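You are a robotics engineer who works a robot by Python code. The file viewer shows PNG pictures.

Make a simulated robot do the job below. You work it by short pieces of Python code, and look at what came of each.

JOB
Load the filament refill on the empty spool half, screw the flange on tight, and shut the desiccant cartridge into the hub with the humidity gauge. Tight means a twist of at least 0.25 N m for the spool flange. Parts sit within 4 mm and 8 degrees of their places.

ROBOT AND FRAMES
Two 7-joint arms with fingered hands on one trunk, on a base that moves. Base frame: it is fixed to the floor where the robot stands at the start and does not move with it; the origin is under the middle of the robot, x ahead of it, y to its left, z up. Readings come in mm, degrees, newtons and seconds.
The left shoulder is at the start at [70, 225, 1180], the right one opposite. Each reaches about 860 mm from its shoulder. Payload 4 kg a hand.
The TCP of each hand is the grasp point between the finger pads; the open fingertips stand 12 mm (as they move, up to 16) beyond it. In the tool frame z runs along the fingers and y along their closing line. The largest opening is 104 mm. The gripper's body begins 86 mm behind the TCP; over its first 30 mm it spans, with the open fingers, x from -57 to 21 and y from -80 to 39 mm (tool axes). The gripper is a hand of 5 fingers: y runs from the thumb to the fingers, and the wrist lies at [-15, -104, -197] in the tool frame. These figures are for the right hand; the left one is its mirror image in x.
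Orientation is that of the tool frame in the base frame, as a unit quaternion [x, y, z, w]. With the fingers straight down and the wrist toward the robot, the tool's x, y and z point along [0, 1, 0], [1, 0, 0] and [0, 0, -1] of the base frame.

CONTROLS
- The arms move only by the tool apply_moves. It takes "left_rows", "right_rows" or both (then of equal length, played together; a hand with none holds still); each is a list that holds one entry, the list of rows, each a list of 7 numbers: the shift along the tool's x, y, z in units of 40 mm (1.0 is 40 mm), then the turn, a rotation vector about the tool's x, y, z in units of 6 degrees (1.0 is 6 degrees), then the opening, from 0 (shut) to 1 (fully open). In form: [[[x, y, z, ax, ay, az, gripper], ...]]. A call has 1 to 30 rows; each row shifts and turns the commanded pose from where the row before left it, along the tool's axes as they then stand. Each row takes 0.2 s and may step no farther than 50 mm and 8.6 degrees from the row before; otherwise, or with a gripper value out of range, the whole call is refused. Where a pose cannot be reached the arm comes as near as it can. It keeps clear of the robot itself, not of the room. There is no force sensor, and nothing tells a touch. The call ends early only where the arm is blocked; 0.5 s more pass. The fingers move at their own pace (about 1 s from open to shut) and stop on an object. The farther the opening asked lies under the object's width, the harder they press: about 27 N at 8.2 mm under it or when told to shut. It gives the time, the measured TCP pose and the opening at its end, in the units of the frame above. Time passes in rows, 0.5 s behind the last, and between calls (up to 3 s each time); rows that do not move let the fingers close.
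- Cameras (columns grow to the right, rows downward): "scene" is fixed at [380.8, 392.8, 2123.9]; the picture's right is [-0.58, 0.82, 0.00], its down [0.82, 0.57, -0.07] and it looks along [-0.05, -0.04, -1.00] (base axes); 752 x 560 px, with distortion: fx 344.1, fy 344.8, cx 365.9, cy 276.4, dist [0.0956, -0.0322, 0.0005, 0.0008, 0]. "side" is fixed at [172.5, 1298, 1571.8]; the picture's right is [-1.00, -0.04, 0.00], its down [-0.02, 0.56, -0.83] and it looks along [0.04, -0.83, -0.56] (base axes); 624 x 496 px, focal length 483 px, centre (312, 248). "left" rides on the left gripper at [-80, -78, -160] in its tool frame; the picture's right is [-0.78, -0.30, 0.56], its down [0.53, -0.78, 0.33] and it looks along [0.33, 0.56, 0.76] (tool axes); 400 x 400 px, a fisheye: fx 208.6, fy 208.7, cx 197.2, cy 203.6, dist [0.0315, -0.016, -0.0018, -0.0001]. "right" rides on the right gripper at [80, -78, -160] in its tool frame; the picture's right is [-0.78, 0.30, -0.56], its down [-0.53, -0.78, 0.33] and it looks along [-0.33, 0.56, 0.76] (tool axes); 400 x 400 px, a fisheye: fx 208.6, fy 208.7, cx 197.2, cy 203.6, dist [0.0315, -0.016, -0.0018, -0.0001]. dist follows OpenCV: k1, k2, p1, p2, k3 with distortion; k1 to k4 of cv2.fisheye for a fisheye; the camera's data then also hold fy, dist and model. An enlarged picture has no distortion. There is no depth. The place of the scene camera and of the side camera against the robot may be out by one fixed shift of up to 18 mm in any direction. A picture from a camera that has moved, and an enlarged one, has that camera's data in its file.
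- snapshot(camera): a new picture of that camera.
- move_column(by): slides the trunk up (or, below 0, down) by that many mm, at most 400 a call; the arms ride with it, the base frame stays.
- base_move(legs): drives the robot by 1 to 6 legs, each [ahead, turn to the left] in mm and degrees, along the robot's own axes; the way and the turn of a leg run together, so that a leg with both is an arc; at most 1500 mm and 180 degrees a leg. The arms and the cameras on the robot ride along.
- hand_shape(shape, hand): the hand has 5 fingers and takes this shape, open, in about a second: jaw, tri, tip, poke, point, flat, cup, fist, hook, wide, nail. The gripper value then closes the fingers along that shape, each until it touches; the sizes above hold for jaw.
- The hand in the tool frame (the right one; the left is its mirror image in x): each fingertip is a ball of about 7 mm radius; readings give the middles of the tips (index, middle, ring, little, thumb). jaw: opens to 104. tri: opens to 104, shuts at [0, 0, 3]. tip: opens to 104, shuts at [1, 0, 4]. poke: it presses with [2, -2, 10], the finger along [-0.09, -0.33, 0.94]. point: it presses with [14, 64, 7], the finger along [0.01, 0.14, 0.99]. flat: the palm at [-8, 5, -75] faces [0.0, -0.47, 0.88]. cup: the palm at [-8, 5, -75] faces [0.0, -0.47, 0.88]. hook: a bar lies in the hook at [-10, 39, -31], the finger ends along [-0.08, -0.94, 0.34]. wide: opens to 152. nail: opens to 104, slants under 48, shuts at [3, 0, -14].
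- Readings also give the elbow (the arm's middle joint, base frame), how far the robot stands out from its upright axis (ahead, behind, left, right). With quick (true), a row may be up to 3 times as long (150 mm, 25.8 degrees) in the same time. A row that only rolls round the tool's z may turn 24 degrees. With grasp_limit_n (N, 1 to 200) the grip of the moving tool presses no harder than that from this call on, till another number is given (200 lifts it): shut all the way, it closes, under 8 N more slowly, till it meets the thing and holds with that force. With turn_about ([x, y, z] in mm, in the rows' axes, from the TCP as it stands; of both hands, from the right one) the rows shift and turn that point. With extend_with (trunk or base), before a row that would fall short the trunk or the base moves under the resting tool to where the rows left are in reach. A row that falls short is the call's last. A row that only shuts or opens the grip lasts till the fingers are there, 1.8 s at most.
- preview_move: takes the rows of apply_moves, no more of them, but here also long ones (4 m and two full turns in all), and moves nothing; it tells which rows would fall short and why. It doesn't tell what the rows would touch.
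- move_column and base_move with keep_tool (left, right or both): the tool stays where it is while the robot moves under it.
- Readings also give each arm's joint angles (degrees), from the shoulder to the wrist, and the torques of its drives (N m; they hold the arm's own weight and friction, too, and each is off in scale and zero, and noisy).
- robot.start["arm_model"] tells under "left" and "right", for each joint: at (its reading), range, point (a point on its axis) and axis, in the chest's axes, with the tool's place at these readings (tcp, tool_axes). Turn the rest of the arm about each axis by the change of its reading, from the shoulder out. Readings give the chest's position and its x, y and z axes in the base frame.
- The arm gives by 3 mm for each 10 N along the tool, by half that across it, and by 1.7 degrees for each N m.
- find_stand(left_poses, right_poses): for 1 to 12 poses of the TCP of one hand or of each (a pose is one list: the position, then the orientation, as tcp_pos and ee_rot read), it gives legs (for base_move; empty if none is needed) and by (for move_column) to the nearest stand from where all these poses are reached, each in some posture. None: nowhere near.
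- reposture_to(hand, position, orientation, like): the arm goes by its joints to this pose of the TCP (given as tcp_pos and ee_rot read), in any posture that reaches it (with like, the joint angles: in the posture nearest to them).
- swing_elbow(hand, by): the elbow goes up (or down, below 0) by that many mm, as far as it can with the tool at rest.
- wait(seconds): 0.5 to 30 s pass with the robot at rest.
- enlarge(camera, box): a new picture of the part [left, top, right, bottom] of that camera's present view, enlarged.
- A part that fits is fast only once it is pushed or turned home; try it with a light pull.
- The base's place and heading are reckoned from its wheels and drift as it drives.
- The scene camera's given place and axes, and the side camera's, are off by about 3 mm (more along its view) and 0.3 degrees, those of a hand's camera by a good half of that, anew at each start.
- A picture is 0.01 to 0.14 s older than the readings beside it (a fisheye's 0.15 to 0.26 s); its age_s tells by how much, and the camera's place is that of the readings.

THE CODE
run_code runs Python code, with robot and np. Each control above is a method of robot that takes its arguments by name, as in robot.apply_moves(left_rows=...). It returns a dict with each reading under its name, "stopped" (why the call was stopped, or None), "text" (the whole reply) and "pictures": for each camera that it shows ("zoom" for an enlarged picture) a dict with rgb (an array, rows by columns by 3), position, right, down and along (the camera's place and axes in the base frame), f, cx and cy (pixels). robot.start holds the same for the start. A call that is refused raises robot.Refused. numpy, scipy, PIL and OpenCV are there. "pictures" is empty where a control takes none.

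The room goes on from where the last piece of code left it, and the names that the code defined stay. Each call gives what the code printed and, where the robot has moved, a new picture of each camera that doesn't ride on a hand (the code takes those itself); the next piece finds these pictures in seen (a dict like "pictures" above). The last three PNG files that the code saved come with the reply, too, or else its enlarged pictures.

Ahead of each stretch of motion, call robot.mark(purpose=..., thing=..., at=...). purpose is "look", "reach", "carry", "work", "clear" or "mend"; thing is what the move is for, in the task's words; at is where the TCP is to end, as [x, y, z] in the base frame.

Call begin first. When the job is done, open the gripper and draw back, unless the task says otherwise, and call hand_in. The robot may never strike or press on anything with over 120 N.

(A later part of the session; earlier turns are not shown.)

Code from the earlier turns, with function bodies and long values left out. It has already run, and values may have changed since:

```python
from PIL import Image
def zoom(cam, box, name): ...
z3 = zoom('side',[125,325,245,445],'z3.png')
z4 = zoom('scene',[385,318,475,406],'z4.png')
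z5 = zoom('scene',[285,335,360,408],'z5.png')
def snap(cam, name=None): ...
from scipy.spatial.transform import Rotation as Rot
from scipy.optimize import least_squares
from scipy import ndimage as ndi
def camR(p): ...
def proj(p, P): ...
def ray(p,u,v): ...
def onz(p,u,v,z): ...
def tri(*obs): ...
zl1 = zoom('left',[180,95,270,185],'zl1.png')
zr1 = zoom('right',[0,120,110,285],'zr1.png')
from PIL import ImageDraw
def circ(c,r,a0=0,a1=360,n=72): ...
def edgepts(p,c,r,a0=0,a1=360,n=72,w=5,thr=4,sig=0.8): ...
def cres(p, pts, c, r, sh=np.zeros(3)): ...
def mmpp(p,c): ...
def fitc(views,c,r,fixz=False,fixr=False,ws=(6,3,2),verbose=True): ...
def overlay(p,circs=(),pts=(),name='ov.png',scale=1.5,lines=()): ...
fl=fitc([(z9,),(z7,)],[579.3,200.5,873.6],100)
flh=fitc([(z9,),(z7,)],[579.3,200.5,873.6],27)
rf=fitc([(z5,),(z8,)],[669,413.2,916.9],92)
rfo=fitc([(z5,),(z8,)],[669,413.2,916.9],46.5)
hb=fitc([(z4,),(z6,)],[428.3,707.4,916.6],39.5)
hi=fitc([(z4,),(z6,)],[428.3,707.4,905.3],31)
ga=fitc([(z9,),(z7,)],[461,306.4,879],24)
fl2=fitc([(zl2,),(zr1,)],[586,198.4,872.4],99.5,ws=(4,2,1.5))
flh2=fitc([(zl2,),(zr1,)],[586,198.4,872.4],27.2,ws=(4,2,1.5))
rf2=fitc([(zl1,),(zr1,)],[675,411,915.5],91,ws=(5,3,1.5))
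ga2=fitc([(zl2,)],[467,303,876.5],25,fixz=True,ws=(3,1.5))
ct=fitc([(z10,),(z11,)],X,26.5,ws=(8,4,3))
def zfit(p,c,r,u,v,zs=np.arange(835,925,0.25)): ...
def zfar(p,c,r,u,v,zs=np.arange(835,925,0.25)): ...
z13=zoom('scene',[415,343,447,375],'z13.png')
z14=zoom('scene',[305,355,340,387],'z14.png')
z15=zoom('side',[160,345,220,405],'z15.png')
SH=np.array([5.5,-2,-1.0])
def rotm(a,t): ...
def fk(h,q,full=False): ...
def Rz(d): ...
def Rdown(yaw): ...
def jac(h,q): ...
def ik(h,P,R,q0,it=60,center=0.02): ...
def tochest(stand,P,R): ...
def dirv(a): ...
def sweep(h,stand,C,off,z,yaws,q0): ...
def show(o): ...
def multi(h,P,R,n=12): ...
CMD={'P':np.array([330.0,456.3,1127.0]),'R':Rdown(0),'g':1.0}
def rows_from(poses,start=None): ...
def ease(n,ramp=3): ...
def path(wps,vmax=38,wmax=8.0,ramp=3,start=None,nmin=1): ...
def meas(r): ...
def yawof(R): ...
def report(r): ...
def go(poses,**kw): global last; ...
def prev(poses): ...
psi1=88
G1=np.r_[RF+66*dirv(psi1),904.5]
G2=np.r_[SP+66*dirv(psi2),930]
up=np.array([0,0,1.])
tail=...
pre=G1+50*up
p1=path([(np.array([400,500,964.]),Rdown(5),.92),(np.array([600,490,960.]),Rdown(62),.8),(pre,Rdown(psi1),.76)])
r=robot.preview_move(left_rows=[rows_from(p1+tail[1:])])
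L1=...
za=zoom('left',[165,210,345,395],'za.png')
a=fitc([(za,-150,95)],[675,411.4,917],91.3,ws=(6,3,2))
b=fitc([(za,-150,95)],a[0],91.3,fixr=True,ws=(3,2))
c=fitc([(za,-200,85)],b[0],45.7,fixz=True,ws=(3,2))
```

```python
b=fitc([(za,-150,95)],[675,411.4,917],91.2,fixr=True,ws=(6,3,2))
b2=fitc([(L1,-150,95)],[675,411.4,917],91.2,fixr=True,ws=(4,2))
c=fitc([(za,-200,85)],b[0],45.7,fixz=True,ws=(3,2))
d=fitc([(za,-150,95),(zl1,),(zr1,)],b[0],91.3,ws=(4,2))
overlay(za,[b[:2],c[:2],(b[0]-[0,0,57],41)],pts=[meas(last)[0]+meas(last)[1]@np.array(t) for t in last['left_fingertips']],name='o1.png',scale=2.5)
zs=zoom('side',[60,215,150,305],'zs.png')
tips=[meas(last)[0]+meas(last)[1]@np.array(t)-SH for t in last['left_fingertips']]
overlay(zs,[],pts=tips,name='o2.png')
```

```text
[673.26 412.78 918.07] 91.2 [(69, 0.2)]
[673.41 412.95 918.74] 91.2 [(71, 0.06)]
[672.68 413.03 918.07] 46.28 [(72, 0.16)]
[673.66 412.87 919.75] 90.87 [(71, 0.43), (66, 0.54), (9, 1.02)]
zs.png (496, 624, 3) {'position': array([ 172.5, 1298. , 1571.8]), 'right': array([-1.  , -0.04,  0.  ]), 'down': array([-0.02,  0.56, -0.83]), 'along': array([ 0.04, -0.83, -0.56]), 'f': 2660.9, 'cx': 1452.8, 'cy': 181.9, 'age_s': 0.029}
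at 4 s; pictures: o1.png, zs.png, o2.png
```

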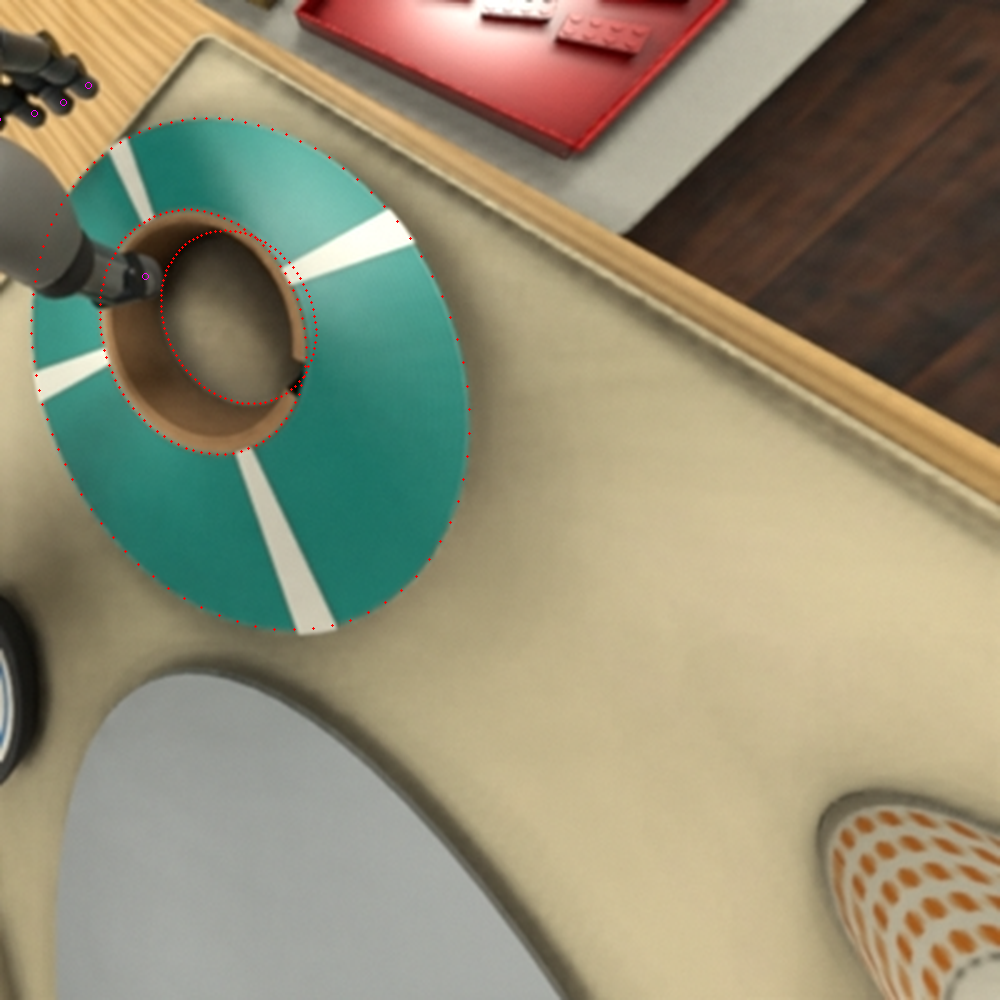

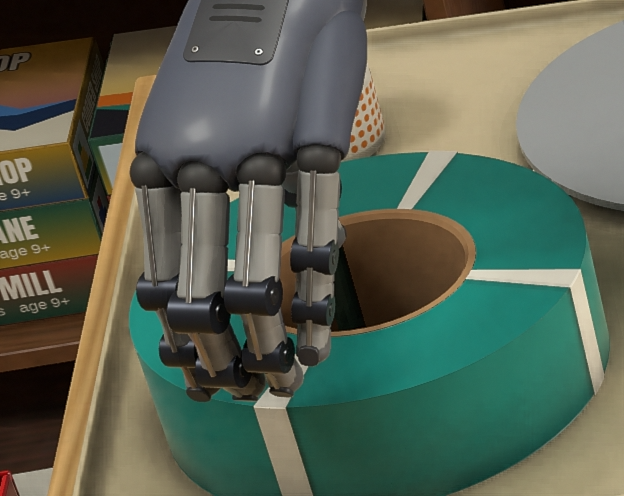

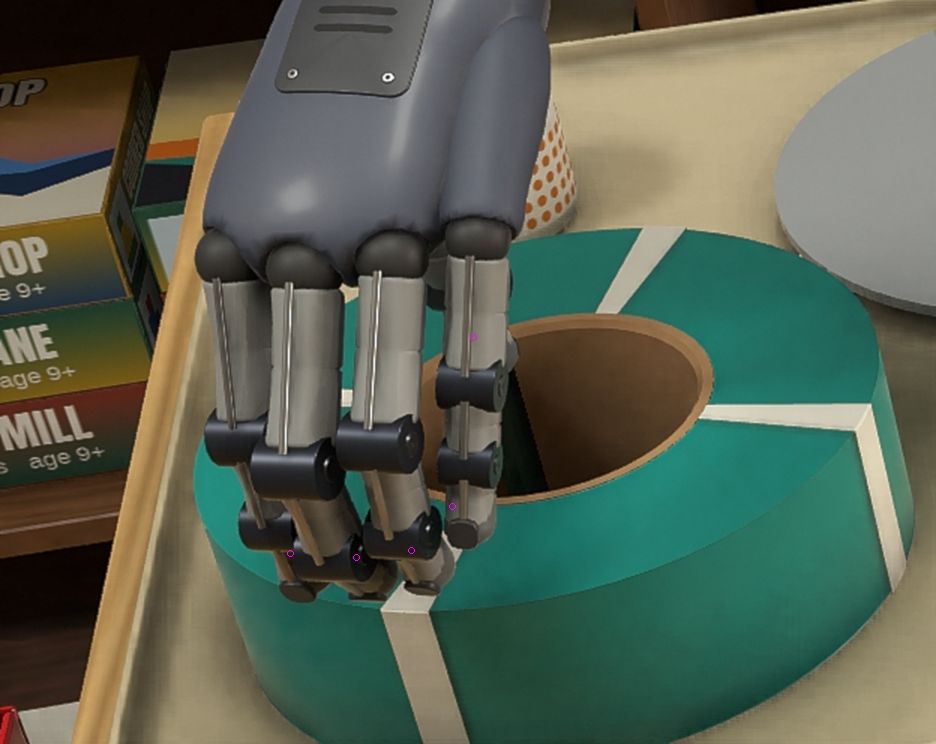

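```python
zt=zoom('scene',[300,350,375,420],'zt.png')
overlay(zt,[rf[:2]],pts=tips,name='o1.png')
zu=zoom('side',[75,255,125,295],'zu.png')
Pm,Rm=meas(last)
def balls(p,T,name,scale=1.5,r=7):
    im=Image.fromarray(p['rgb']); im=im.resize((int(im.width*scale),int(im.height*scale)),Image.LANCZOS); d=ImageDraw.Draw(im)
    for t in T:
        u,v=proj(p,t)[0]*scale; rr=r/mmpp(p,t)*scale; d.ellipse([u-rr,v-rr,u+rr,v+rr],outline='magenta')
    im.save(name)
balls(zu,tips,'o2.png')
zv=zoom('left',[130,170,240,310],'zv.png')
balls(zv,[t+SH for t in tips],'o3.png',scale=2.5)
import os
balls(zt,tips,'o1.png'); balls(zu,tips,'o2.png'); balls(zv,[t+SH for t in tips],'o3.png',scale=2.5)
```

```text
zt.png (561, 752, 3) {'position': array([ 380.8,  392.8, 2123.9]), 'right': array([-0.58,  0.82,  0.  ]), 'down': array([ 0.82,  0.57, -0.07]), 'along': array([-0.05, -0.04, -1.  ]), 'f': 2831.2, 'cx': 607.9, 'cy': -599.8, 'age_s': 0.032}
zu.png (496, 624, 3) {'position': array([ 172.5, 1298. , 1571.8]), 'right': array([-1.  , -0.04,  0.  ]), 'down': array([-0.02,  0.56, -0.83]), 'along': array([ 0.04, -0.83, -0.56]), 'f': 5987.1, 'cx': 2940.8, 'cy': -86.8, 'age_s': 0.029}
zv.png (400, 400, 3) {'position': array([ 754.9,  397.5, 1115.6]), 'right': array([ 0.76, -0.32, -0.56]), 'down': array([-0.56, -0.76, -0.33]), 'along': array([-0.32,  0.57, -0.76]), 'f': 538.2, 'cx': 236.6, 'cy': 90.0, 'age_s': 0.182}
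at 4 s; pictures: o1.png, o2.png, o3.png
```

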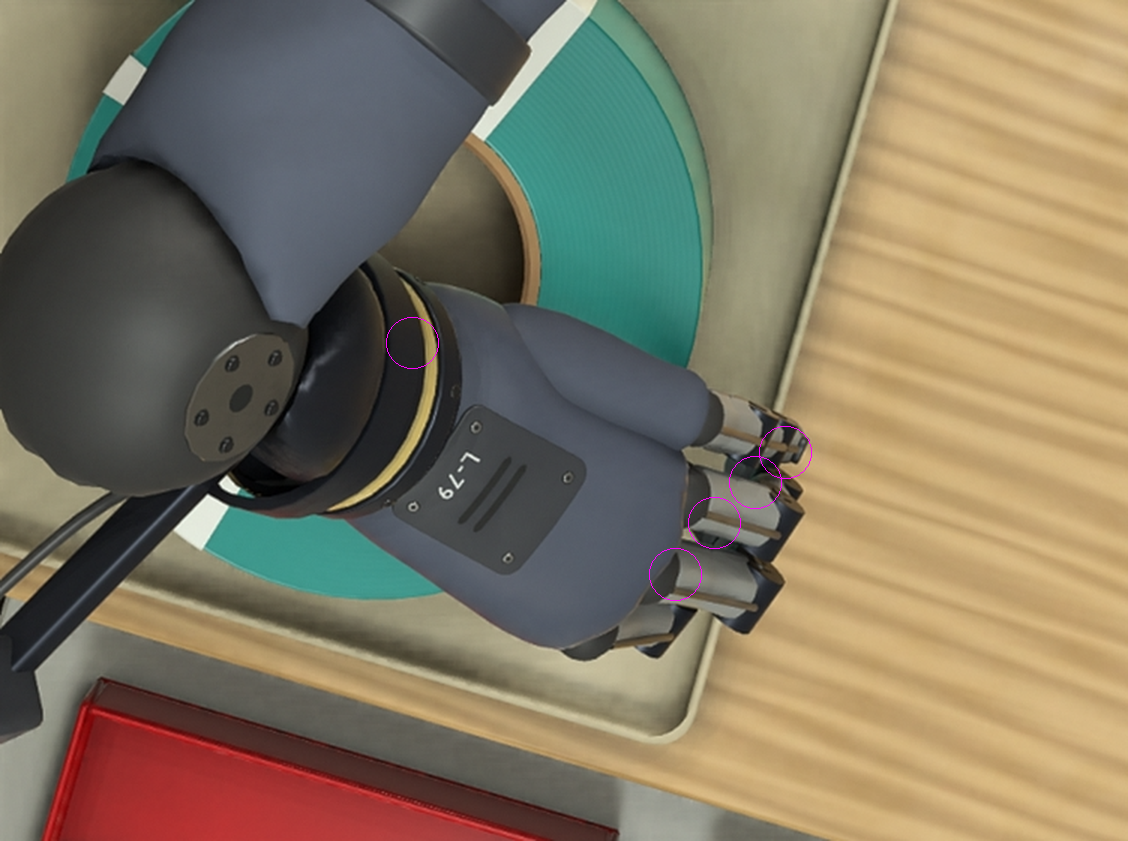

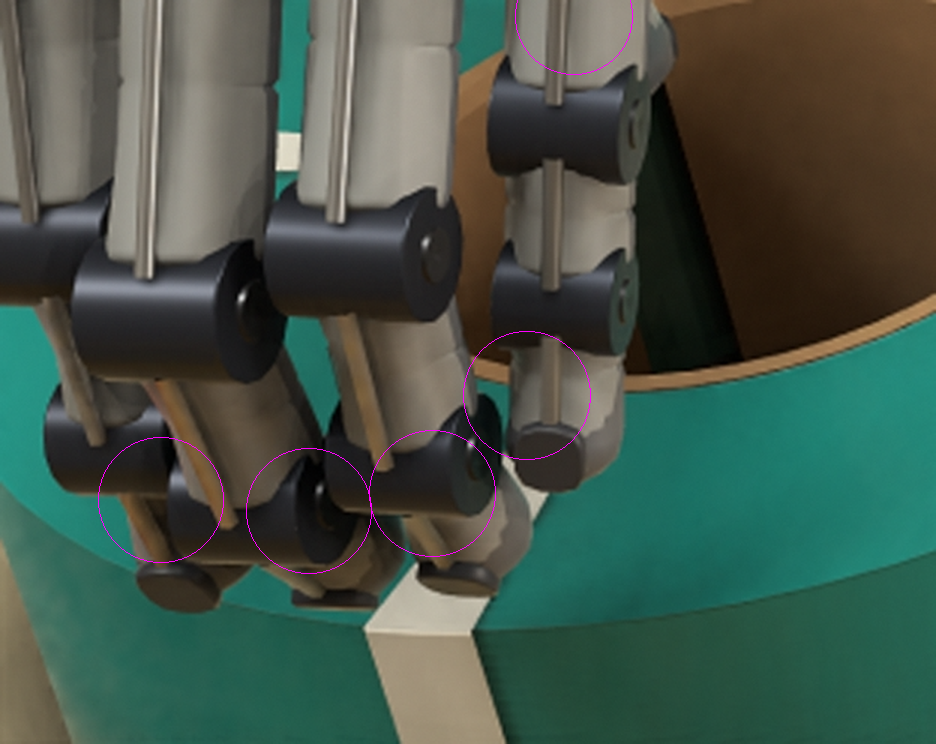

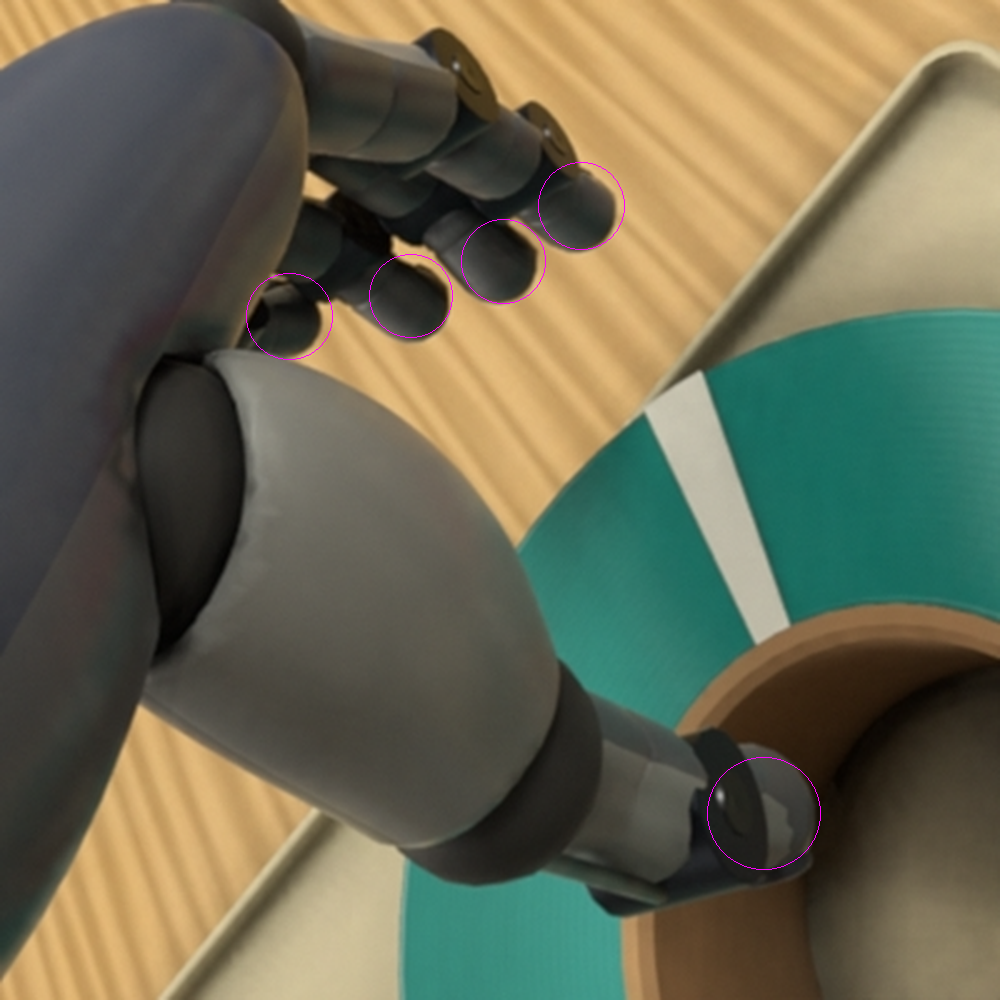

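```python
# bundle adjustment: camera errors + horizontal circles
CIR={}; OBS=[]; TIP=[]
def add(name,cam,p,c,r,a0=0,a1=360,w=2.5,sig=None,n=48):
    e=edgepts(p,c,r,a0,a1,n=n,w=w)
    if len(e)>3: OBS.append((name,cam,p,e))
def addfit(name,cams,f):
    for cam,(p,e) in zip(cams,f[2]):
        if len(e)>3: OBS.append((name,cam,p,e[::2]))
CIR={'fl':[585,198,874,100],'flh':[585,198,874,27.3],'rf':[674,412,919,91],'rfo':[674,412,919,45.7],'ga':[467,304,878,25],'hb':[434,705,919,37],'sp':[434,706,857,100],'hi':[434,705,906,31],'ct':[772,232,902,26]}
for n,f in dict(fl=fl,flh=flh,rf=rf,rfo=rfo,ga=ga,hb=hb,hi=hi,ct=ct).items(): addfit(n,['scene','side'],f)
addfit('fl',['left','right'],fl2); addfit('flh',['left','right'],flh2); addfit('rf',['left','right'],rf2); addfit('ga',['left'],ga2)
addfit('rf',['left'],b); addfit('rfo',['left'],c)
del CIR['sp']
T=[t+SH for t in tips]
for i,uv in [(3,(567,428)),(2,(467,525)),(1,(341,545))]: TIP.append(('side',zu,T[i],np.array(uv)/1.5,0.8))
TIP.append(('scene',zt,T[3],np.array([783,436])/1.5,1.5))
for i,uv in enumerate([(578,211),(497,262),(410,302),(285,320),(762,803)]): TIP.append(('left',zv,T[i],np.array(uv)/2.5,0.9))
CAMS=['scene','side','left','right']
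def corr(cam,p,x=None):
    x=XC if x is None else x
    k=CAMS.index(cam); d=x[3+6*k:9+6*k]; R=camR(p); q=dict(p)
    q['position']=p['position']+d[:3]@R+(x[:3] if k<2 else 0)
    R2=Rot.from_rotvec(np.radians(d[3:])).as_matrix()@R
    q['right'],q['down'],q['along']=R2; return q
def cres2(p,pts,c,r):
    # radial miss on the circle's plane, scaled to mm across the line of sight
    d=np.array([ray(p,*u) for u in pts]) if p.get('model') else (lambda v:v/np.linalg.norm(v,axis=1)[:,None])(np.c_[(pts[:,0]-p['cx'])/p['f'],(pts[:,1]-p['cy'])/p['f'],np.ones(len(pts))]@camR(p))
    X=p['position']+d*((c[2]-p['position'][2])/d[:,2])[:,None]
    v=X[:,:2]-c[:2]; rr=np.linalg.norm(v,axis=1); t=np.c_[-v[:,1],v[:,0],0*rr]/rr[:,None]
    n=np.cross(t,d); n/=np.linalg.norm(n,axis=1)[:,None]
    return (rr-r)*np.abs((n[:,:2]*v).sum(1)/rr)
PRI=np.r_[[10]*3,[2.5,2.5,4,.25,.25,.25]*2,[1.3,1.3,2.2,.15,.15,.15]*2]
def BA(verbose=True):
    global XC
    names=list(CIR)
    def f(x):
        out=[x[:27]/PRI]
        for n,cam,p,e in OBS:
            k=27+4*names.index(n); rr=cres2(corr(cam,p,x),e,x[k:k+3],x[k+3])
            rr=np.sign(rr)*0.5*np.sqrt(2*(np.sqrt(1+(rr/0.5)**2)-1))
            out.append(rr/(0.25*np.sqrt(max(len(e),8)/5)))
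        for cam,p,P,uv,s in TIP:
            q=corr(cam,p,x); out.append((proj(q,P)[0]-uv)*mmpp(q,P)/s)
        return np.concatenate(out)
    x0=np.r_[XC,np.concatenate([CIR[n] for n in names])]
    s=least_squares(f,x0); XC=s.x[:27]; sd=np.sqrt(np.diag(np.linalg.inv(s.jac.T@s.jac)))
    for i,n in enumerate(names):
        CIR[n]=s.x[27+4*i:31+4*i]
        if verbose: print(n,CIR[n],'+-',sd[27+4*i:31+4*i])
    if verbose: print('shift',XC[:3]); print(XC[3:].reshape(4,6)); print('cost',s.cost)
XC=np.zeros(27); XC[:3]=SH
BA()
```

```text
fl [584.15 196.75 876.18 100.42] +- [0.52 0.68 0.56 0.17]
flh [584.19 196.7  876.14  27.45] +- [0.51 0.67 0.56 0.08]
rf [675.12 411.59 920.26  91.69] +- [0.36 0.4  0.45 0.16]
rfo [675.2  411.54 920.87  46.09] +- [0.35 0.4  0.45 0.11]
ga [465.13 303.48 880.62  25.25] +- [0.41 0.54 0.58 0.08]
hb [433.11 709.15 922.3   37.42] +- [0.5  0.38 0.66 0.1 ]
hi [433.1  709.1  909.08  31.18] +- [0.5  0.39 0.67 0.11]
ct [774.03 230.05 903.98  26.1 ] +- [0.64 0.69 0.58 0.11]
shift [ 4.06  6.44 13.7 ]
[[-0.78  0.2  -2.55 -0.26  0.19 -0.26]
 [ 0.37  0.61 -1.74  0.17 -0.13 -0.03]
 [ 0.22 -1.38 -3.25  0.12 -0.03  0.21]
 [ 0.81  0.26 -1.55  0.1  -0.07 -0.1 ]]
cost 44.91326381453666
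at 4 s; pictures: none, as the robot has not moved
```

```python
R1=Rdown(psi1)
G1=np.r_[CIR['rf'][:2],920.5]+R1@np.array([5,66.5,14])-np.array([1.0,0.1,0.7])
print(G1)
robot.mark(purpose='reach',thing='filament refill',at=[float(x) for x in G1])
p=path([(G1+15*up,R1,.68),(G1,R1,.64)],vmax=18)
go(p+[(G1,R1,0.0)])
L2=snap('left'); Image.fromarray(L2['rgb']).resize((800,800),Image.LANCZOS).save('L2.png')
zs2=zoom('side',[60,215,170,315],'zs2.png')
```

```text
[671.44 478.12 905.8 ]
stopped None | t 6.4 | P [670.8 479.5 905. ] dP [-0.64  1.38 -0.8 ] dRot [-0.23  0.23 -0.18] yaw 87.82 w 43.4
  q [63.4, 26.9, -31.5, 44.9, 3.4, -97.4, 82.4] tau [20.11, 3.85, 3.36, 3.93, -0.82, 0.25, -0.01] chest [-0.1, -0.7, 1181.5]
  tips [[-5.8, 29.1, 4.0], [10.6, 28.0, 4.4], [27.2, 24.8, 0.3], [42.8, 25.5, -12.1], [-0.3, -30.1, 2.5]]
zs2.png (496, 624, 3) {'position': array([ 172.5, 1298. , 1571.8]), 'right': array([-1.  , -0.04,  0.  ]), 'down': array([-0.02,  0.56, -0.83]), 'along': array([ 0.04, -0.83, -0.56]), 'f': 2394.9, 'cx': 1289.1, 'cy': 163.7, 'age_s': 0.055}
at 6 s; pictures: scene, side, L2.png, zs2.png
```

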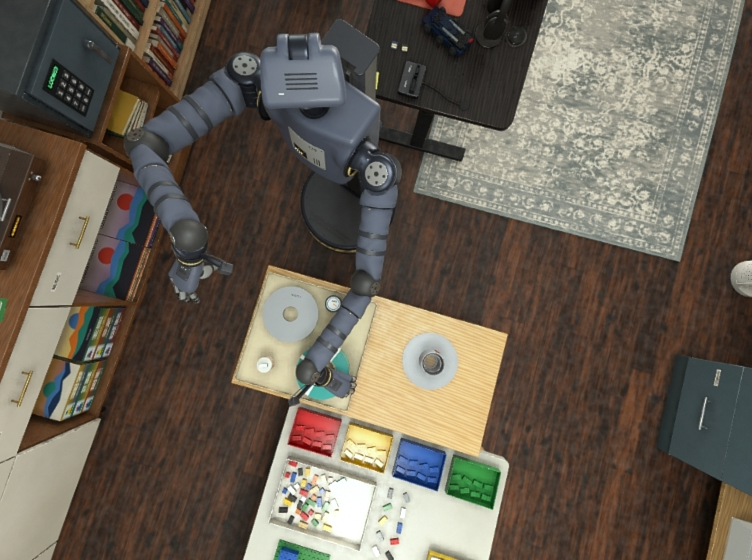

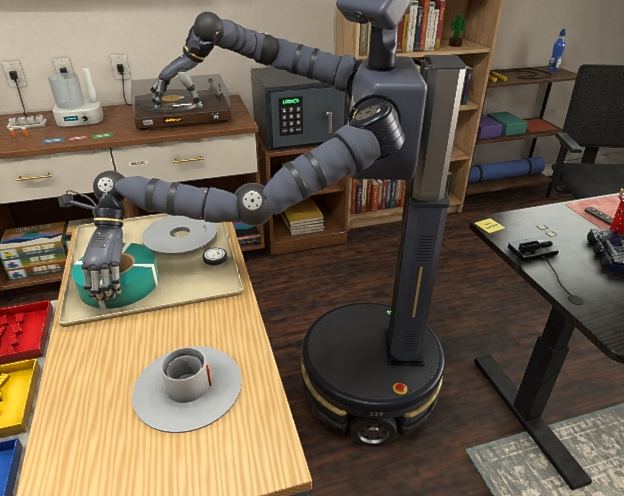

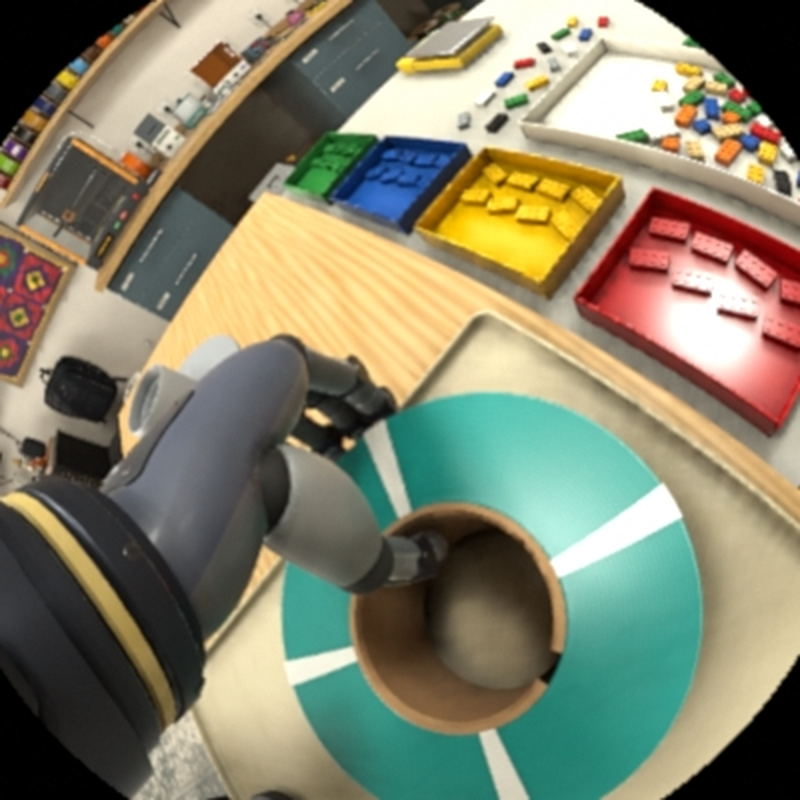

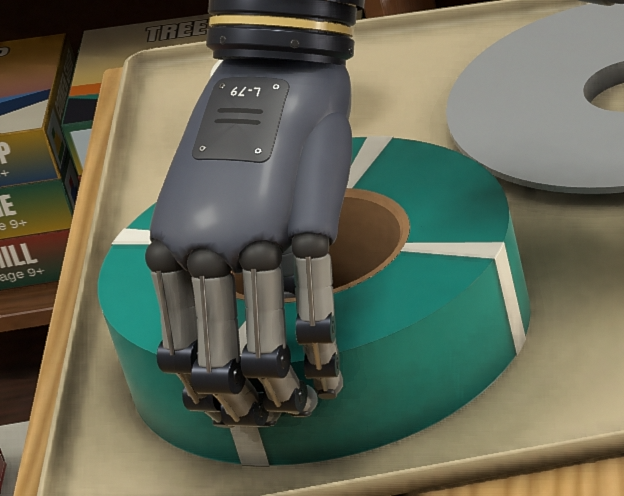

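```python
robot.mark(purpose='carry',thing='filament refill',at=[float(x) for x in G2])
go(path([(G1+28*up,R1,0)],vmax=9))
L3=snap('left'); Image.fromarray(L3['rgb']).resize((800,800),Image.LANCZOS).save('L3.png')
zs3=zoom('side',[60,205,170,315],'zs3.png')
```

```text
stopped None | t 8.6 | P [671.  477.5 934.4] dP [-0.44 -0.62  0.6 ] dRot [ 0.23 -0.   -0.29] yaw 87.71 w 35.3
  q [64.8, 27.6, -31.2, 48.0, 3.0, -101.0, 81.0] tau [26.03, 4.92, 4.67, 5.97, -1.02, 0.44, 0.02] chest [0.7, 1.3, 1180.6]
  tips [[-6.0, 28.1, 4.0], [11.1, 25.7, 4.3], [26.8, 23.5, -0.7], [42.8, 24.3, -11.7], [0.3, -31.2, 3.4]]
zs3.png (496, 624, 3) {'position': array([ 172.5, 1298. , 1571.8]), 'right': array([-1.  , -0.04,  0.  ]), 'down': array([-0.02,  0.56, -0.83]), 'along': array([ 0.04, -0.83, -0.56]), 'f': 2177.1, 'cx': 1200.3, 'cy': 193.9, 'age_s': 0.052}
at 9 s; pictures: scene, side, L3.png, zs3.png
```

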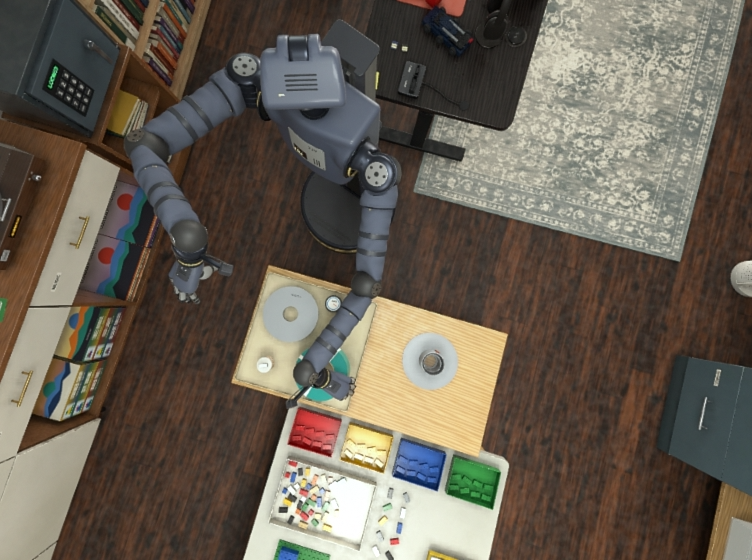

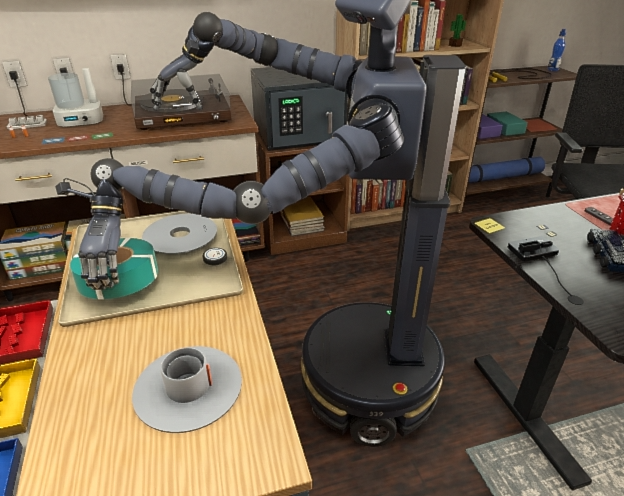

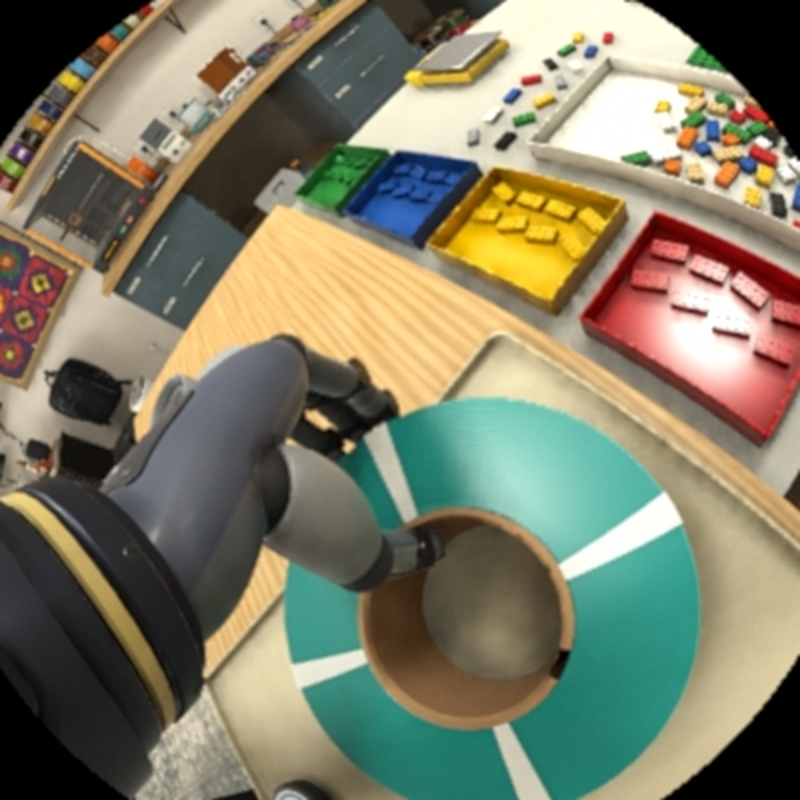

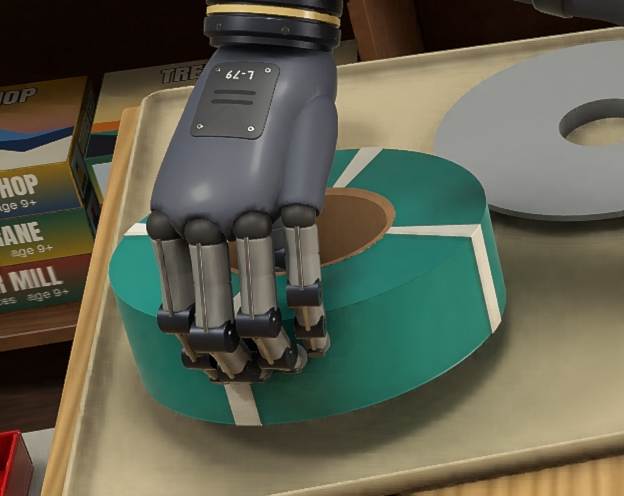

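```python
def axR(t): # tilt rotvec (deg about x, y)
    return Rot.from_rotvec(np.radians([t[0],t[1],0])).as_matrix()
def local(p,c,t):
    M=axR(t); q=dict(p); q['position']=M.T@(p['position']-c)
    for k in ('right','down','along'): q[k]=M.T@p[k]
    return q
def fit5(views,c,t,ws=(6,3,2),fixt=False,verbose=True,keep=None):
    """views: (pic, r, dz, a0, a1); circles coaxial; returns centre, tilt"""
    x=np.r_[c,t].astype(float)
    for w in ws:
        E=[]
        for p,r,dz,a0,a1 in views:
            e=edgepts(local(p,x[:3],x[3:]),[0,0,dz],r,a0,a1,n=60,w=w*max(1,0.35/mmpp(p,x[:3])) if p.get('model') is None else w)
            if len(e)>3: E.append((p,r,dz,e))
        def f(y):
            tt=x[3:] if fixt else y[3:]
            return np.concatenate([cres2(local(p,y[:3],tt),e,np.array([0,0,dz]),r) for p,r,dz,e in E])
        s=least_squares(f,x,loss='cauchy',f_scale=0.4); x=np.r_[s.x[:3],x[3:] if fixt else s.x[3:]]
    if verbose: print('c',x[:3],'tilt',x[3:],[(len(e),round(float(np.median(np.abs(cres2(local(p,x[:3],x[3:]),e,np.array([0,0,dz]),r)))),2)) for p,r,dz,e in E])
    return x[:3],x[3:]
def ov5(p,c,t,cs,name,scale=1.5): overlay(local(p,c,t),[([0,0,dz],r) for r,dz in cs],name=name,scale=scale)
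L2c=corr('left',L2); L3c=corr('left',L3); zs3c=corr('side',zs3); zs2c=corr('side',zs2)
c2,t2=fit5([(L2c,91.7,0,-170,85),(L2c,46.1,0,-220,80)],[675,411.6,920.5],[0,0],ws=(4,2))
fit5([(corr('side',zs2),91.7,0,130,280),(corr('side',zs2),91.7,0,-10,70),(corr('side',zs2),46.1,0,150,260)],[675,411.6,920.5],[0,0],ws=(4,2))
c3,t3=fit5([(L3c,91.7,0,-170,85),(L3c,46.1,0,-220,80)],[675,409,942],[7,0],ws=(8,5,3,2))
fit5([(zs3c,91.7,0,130,280),(zs3c,91.7,0,-10,70),(zs3c,46.1,0,150,260)],c3,t3,ws=(6,4,2))
ov5(L3c,c3,t3,[(91.7,0),(46.1,0),(41.4,-57.5)],'o1.png',2.5)
ov5(zs3c,c3,t3,[(91.7,0),(46.1,0),(91.7,-57.5)],'o2.png')
```

```text
c [674.23 412.96 922.87] tilt [-0.22 -0.3 ] [(43, 0.2), (52, 0.29)]
c [674.84 411.69 920.74] tilt [0.02 0.11] [(55, 0.11), (54, 0.06), (60, 0.09)]
c [676.05 408.01 942.86] tilt [5.87 1.57] [(46, 0.16), (56, 0.22)]
c [675.1  407.69 940.87] tilt [5.45 2.24] [(52, 0.11), (56, 0.07), (59, 0.17)]
at 9 s; pictures: o1.png, o2.png
```

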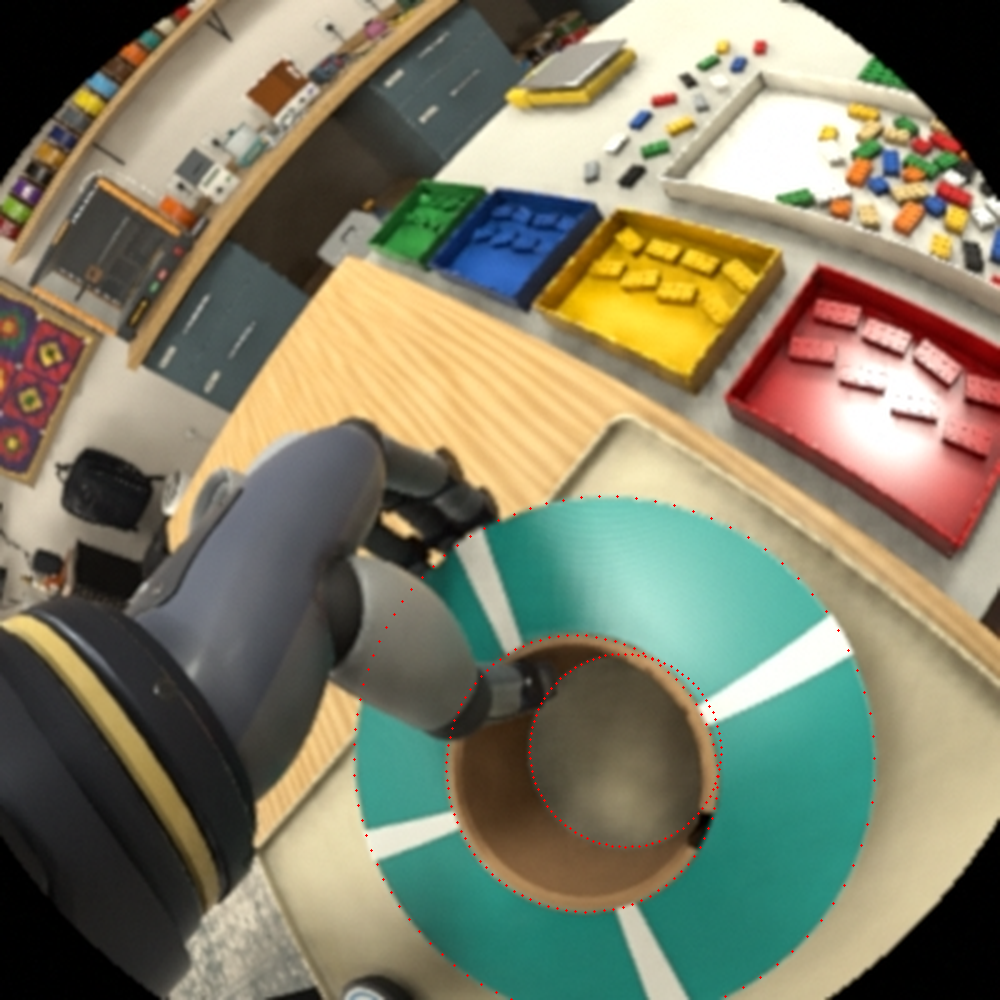

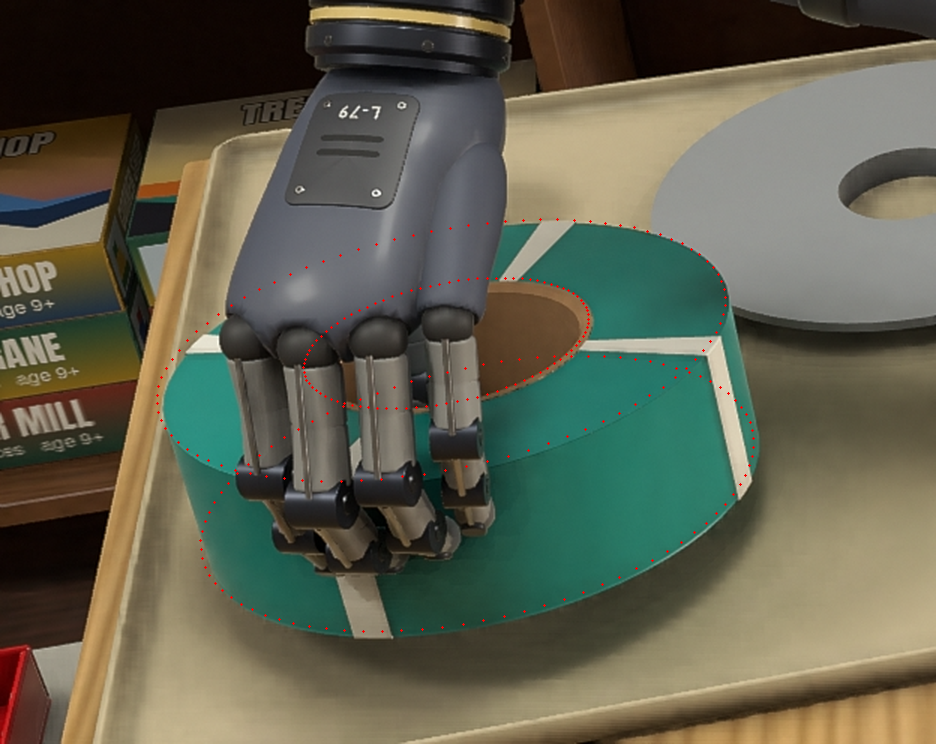

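```python
r=robot.wait(seconds=1.0); last=r; report(r)
L4=snap('left'); L4c=corr('left',L4)
c4,t4=fit5([(L4c,91.7,0,-170,85),(L4c,46.1,0,-220,80)],c3,t3,ws=(5,3,2))
zs4=zoom('side',[60,205,170,315],'zs4.png'); zs4c=corr('side',zs4)
fit5([(zs4c,91.7,0,130,280),(zs4c,91.7,0,-10,70),(zs4c,46.1,0,150,260)],c4,t4,ws=(6,4,2))
```

```text
stopped None | t 9.6 | P [670.7 477.4 934.7] dP [-0.74 -0.72  0.9 ] dRot [ 0.01  0.34 -0.18] yaw 87.82 w 35.2
  q [65.1, 27.5, -31.2, 47.5, 3.1, -101.2, 80.6] tau [26.11, 4.01, 4.63, 6.04, -1.08, 0.41, -0.01] chest [0.8, 1.2, 1180.6]
  tips [[-6.0, 28.1, 4.0], [11.1, 25.7, 4.3], [26.8, 23.5, -0.7], [42.8, 24.3, -11.7], [0.3, -31.2, 3.4]]
c [673.12 409.87 943.14] tilt [5.44 2.27] [(47, 0.15), (56, 0.24)]
zs4.png (496, 624, 3) {'position': array([ 172.5, 1298. , 1571.8]), 'right': array([-1.  , -0.04,  0.  ]), 'down': array([-0.02,  0.56, -0.83]), 'along': array([ 0.04, -0.83, -0.56]), 'f': 2177.1, 'cx': 1200.3, 'cy': 193.9, 'age_s': 0.049}
c [673.06 408.21 941.87] tilt [5.3  2.32] [(50, 0.11), (57, 0.1), (58, 0.16)]
at 10 s; pictures: scene, side, zs4.png
```

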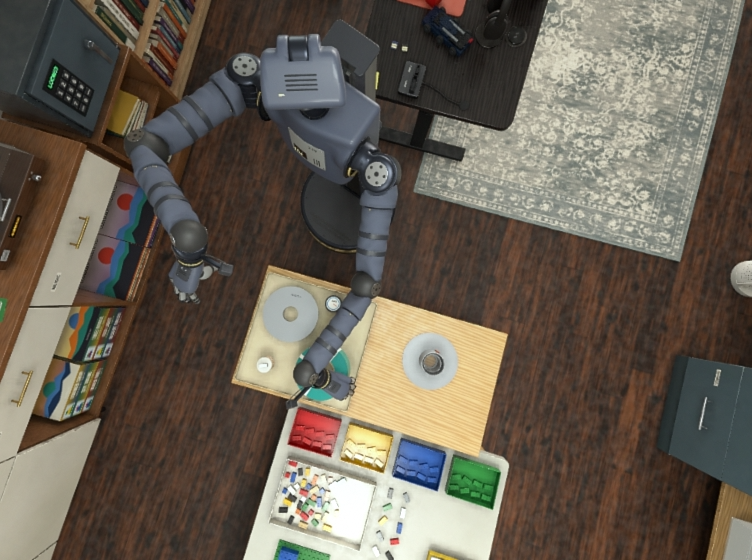

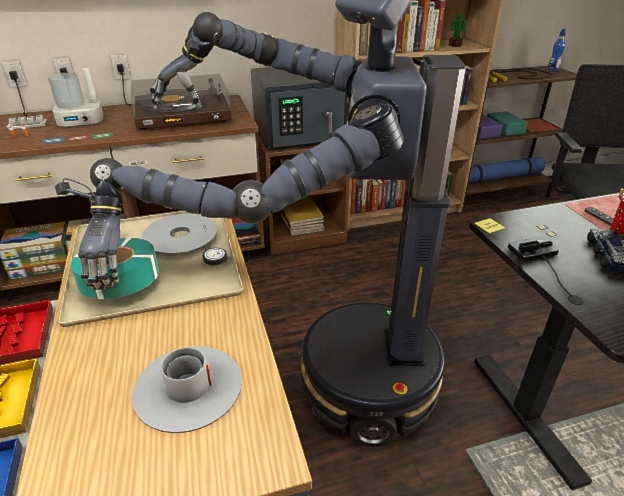

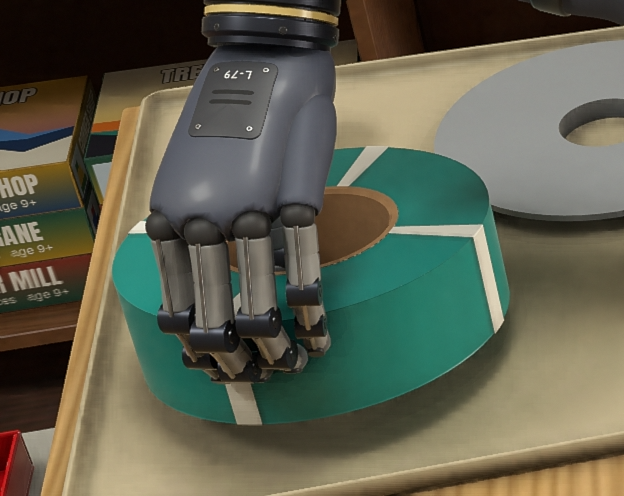

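```python
def ring(p,c,t,r,dz=0,step=0.25):
    a=np.arange(-180,180,step); P=np.c_[r*np.cos(np.radians(a)),r*np.sin(np.radians(a)),np.full(len(a),dz)]
    uv=proj(local(p,c,t),P); H,W=p['rgb'].shape[:2]
    v=np.stack([ndi.map_coordinates(p['rgb'][...,k].astype(float),[uv[:,1]-.5,uv[:,0]-.5],order=1,cval=0) for k in range(3)],1)
    return a,v
def straps(p,c,t,rs=(65,75,85)):
    out=[]
    for r in rs:
        a,v=ring(p,c,t,r); m=(v[:,0]>150)&(v[:,0]>0.88*v[:,1])
        sh=np.argmin(m[::-1]); lab,n=ndi.label(np.roll(m,90)); aa=np.roll(a,90).copy(); aa[:90]-=360
        out.append([round(float(aa[lab==i].mean()),1) for i in range(1,n+1) if 5<(lab==i).sum()*0.25<11])
    return out
z5c=corr('scene',z5); z14c=corr('scene',z14)
print(straps(z5c,CIR['rf'][:3],[0,0]))
a,v=ring(z14c,CIR['rfo'][:3],[0,0],44.8); m=(v[:,0]<v[:,1]*1.05)&(np.abs(a+46)<20); print('notch',a[m].min(),a[m].max())
print('now',straps(L4c,c4,t4), 'before', straps(L3c,c3,t3),'on tray',straps(L2c,c2,t2))
z13c=corr('scene',z13); z15c=corr('side',z15)
H=CIR['hb'][:3]
for q,z in [((448,129),864),((438,144),864),((517,176),919),((510,191),919),((505,174),916)]:
    P=onz(z13c,*q,z)-H; print(q,P,np.hypot(*P[:2]).round(1),np.degrees(np.arctan2(P[1],P[0])).round(1))
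for A,B in [((517,176),(463,161)),((510,191),(445,162))]:
    P=tri((z13c,*A),(z15c,*B))[0]-H; print(P,np.degrees(np.arctan2(P[1],P[0])))
zk=zoom('side',[198,358,222,390],'zk.png'); zk2=zoom('scene',[428,343,446,357],'zk2.png')
```

```text
[[-181.1, -91.0, -1.1, 88.6], [-181.0, -91.0, -1.1, 88.6], [-181.0, -91.0, -1.1, 88.8]]
notch -54.0 -39.5
now [[-182.2, -92.0, -1.6, 87.8], [-182.2, -92.1, -1.9, 87.6], [-182.1, -1.8, 87.6]] before [[-181.2, -91.0, -0.9, 88.5], [-181.2, -91.0, -0.9, 88.6], [-181.1, -0.9, 88.5]] on tray [[-181.2, -91.2, -1.0, 89.1], [-181.1, -91.2, -1.1, 89.1], [-181.1, -1.0, 89.0]]
(448, 129) [-44.54  -6.84 -58.3 ] 45.1 -171.3
(438, 144) [-40.54  -6.82 -58.3 ] 41.1 -170.5
(517, 176) [-44.88  -2.36  -3.3 ] 44.9 -177.0
(510, 191) [-41.42  -1.81  -3.3 ] 41.5 -177.5
(505, 174) [-43.76  -3.93  -6.3 ] 43.9 -174.9
[-44.83  -2.25  -3.66] -177.12612367804795
[-41.18  -1.69  -3.5 ] -177.64462456024998
zk.png (496, 624, 3) {'position': array([ 172.5, 1298. , 1571.8]), 'right': array([-1.  , -0.04,  0.  ]), 'down': array([-0.02,  0.56, -0.83]), 'along': array([ 0.04, -0.83, -0.56]), 'f': 7483.9, 'cx': 1893.0, 'cy': -1705.0, 'age_s': 0.049}
zk2.png (561, 752, 3) {'position': array([ 380.8,  392.8, 2123.9]), 'right': array([-0.58,  0.82,  0.  ]), 'down': array([ 0.82,  0.57, -0.07]), 'along': array([-0.05, -0.04, -1.  ]), 'f': 5662.5, 'cx': -784.0, 'cy': -917.8, 'age_s': 0.052}
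at 10 s; pictures: zk.png, zk2.png
```

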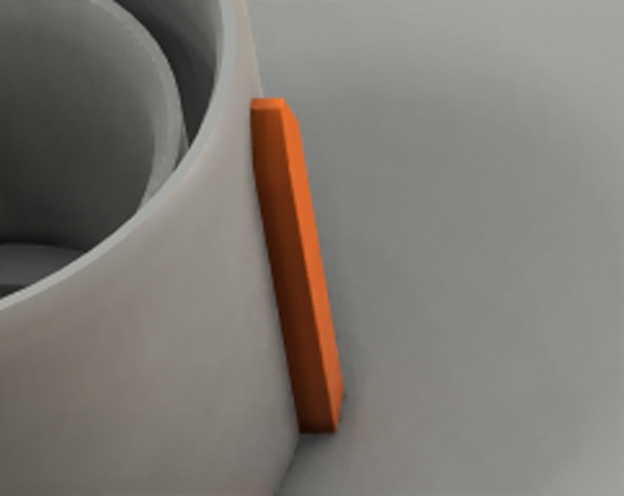

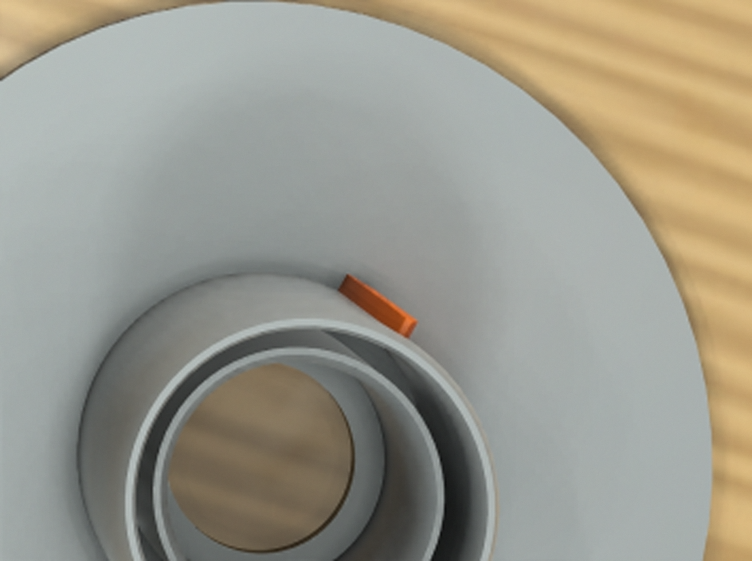

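```python
zkc=corr('side',zk)
for q in [(300,433),(336,433),(345,393)]:
    d=ray(zkc,*q); 
    for z in (863,864,865):
        P=onz(zkc,*q,z)-H; print(q,z,P,np.hypot(*P[:2]).round(1),np.degrees(np.arctan2(P[1],P[0])).round(1))
print(tri((z13c,448,129),(zkc,345,393)), H)
print(tri((z13c,517,176),(zkc,281,108))[0]-H, tri((z13c,513,174),(zkc,284,99))[0]-H)
print('hub base z', zfit(corr('side',z15),H,40,270,478), 'r hub', np.hypot(*(onz(z13c,177,310,864)-H)[:2]))
spn=fitc([(corr('scene',z4),),(corr('side',z3),-170,-10)],[433,709,863],100.5,ws=(3,2))
```

```text
(300, 433) 863 [-40.42   0.24 -59.3 ] 40.4 179.7
(300, 433) 864 [-40.72   1.06 -58.3 ] 40.7 178.5
(300, 433) 865 [-41.02   1.89 -57.3 ] 41.1 177.4
(336, 433) 863 [-44.77   0.06 -59.3 ] 44.8 179.9
(336, 433) 864 [-45.07   0.89 -58.3 ] 45.1 178.9
(336, 433) 865 [-45.36   1.71 -57.3 ] 45.4 177.8
(345, 393) 863 [-44.57  -6.04 -59.3 ] 45.0 -172.3
(345, 393) 864 [-44.86  -5.21 -58.3 ] 45.2 -173.4
(345, 393) 865 [-45.16  -4.38 -57.3 ] 45.4 -174.5
(array([388.62, 702.68, 862.5 ]), array([0.1, 0.1])) [433.11 709.15 922.3 ]
[-44.57  -1.95  -4.57] [-44.58  -3.01  -4.24]
hub base z 862.5 r hub 40.82590881767625
[433.03 709.17 862.87] 100.28 [(72, 0.23), (68, 0.25)]
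at 10 s; pictures: none, as the robot has not moved
```

```python
def inhand(c,Ro): return CMD['R'].T@(np.array(c)-CMD['P']), CMD['R'].T@Ro
def tcp_for(c,Ro,IH):
    R=Ro@IH[1].T; return np.array(c,float)-R@IH[0],R
def objnow(IH): return CMD['P']+CMD['R']@IH[0],CMD['R']@IH[1]
def opath(wps,IH,**kw):
    c,Ro=objnow(IH)
    return [(*tcp_for(P,R,IH),g) for P,R,g in path(wps,start=(c,Ro,CMD['g']),**kw)]
KEY=-176.0; HUB=np.array([433.1,709.2])
IH=inhand([673.1,408.5,942.0],axR([5.3,2.3])@Rz(-47.1)); print(IH[0])
p=opath([(np.array([655,432,982.]),axR([3,1.3])@Rz(-62),0),(np.array([545,570,998.]),Rz(-118),0),(np.r_[HUB,995],Rz(KEY),0)],IH,vmax=24,wmax=6.5,ramp=4)
print(len(p),p[-1][0],yawof(p[-1][1]))
fin=tcp_for(np.r_[HUB,945],Rz(KEY),IH)
r=robot.preview_move(left_rows=[rows_from(p+[(*fin,0)])]); print(r['text'])
if r['text'].startswith('every row'):
    robot.mark(purpose='carry',thing='filament refill',at=[float(x) for x in fin[0]])
    go(p)
    L5=snap('left'); Image.fromarray(L5['rgb']).resize((800,800),Image.LANCZOS).save('L5.png')
    zs5=zoom('side',[105,295,255,440],'zs5.png')
    zt5=zoom('scene',[385,318,485,410],'zt5.png')
```

```text
[ -4.08 -69.52  -8.2 ]
23 [487.21 667.07 980.35] -41.013432142944815
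every row is in reach
left fingertips at the last pose, as now bent (base frame): [[504.0, 645.0, 923.0], [514.0, 659.0, 923.0], [523.0, 673.0, 926.0], [536.0, 683.0, 938.0], [464.0, 688.0, 930.0]]
stopped None | t 14.7 | P [485.4 668.1 979.5] dP [-1.81  1.03 -0.85] dRot [-0.61  0.14  0.16] yaw -40.9 w 35.2
  q [70.3, 60.6, -19.7, 25.3, 69.9, -100.2, -80.5] tau [17.22, 7.42, 3.89, 5.55, 1.0, -0.06, 0.14] chest [1.4, 2.2, 1181.0]
  tips [[-6.0, 28.1, 4.0], [9.8, 26.8, 4.7], [27.3, 24.1, -0.2], [42.8, 24.3, -11.7], [0.4, -30.9, 2.6]]
zs5.png (496, 624, 3) {'position': array([ 172.5, 1298. , 1571.8]), 'right': array([-1.  , -0.04,  0.  ]), 'down': array([-0.02,  0.56, -0.83]), 'along': array([ 0.04, -0.83, -0.56]), 'f': 1651.6, 'cx': 763.5, 'cy': -160.8, 'age_s': 0.047}
zt5.png (561, 752, 3) {'position': array([ 380.8,  392.8, 2123.9]), 'right': array([-0.58,  0.82,  0.  ]), 'down': array([ 0.82,  0.57, -0.07]), 'along': array([-0.05, -0.04, -1.  ]), 'f': 2133.2, 'cx': -46.9, 'cy': -254.1, 'age_s': 0.05}
at 15 s; pictures: scene, side, L5.png, zs5.png, zt5.png
```

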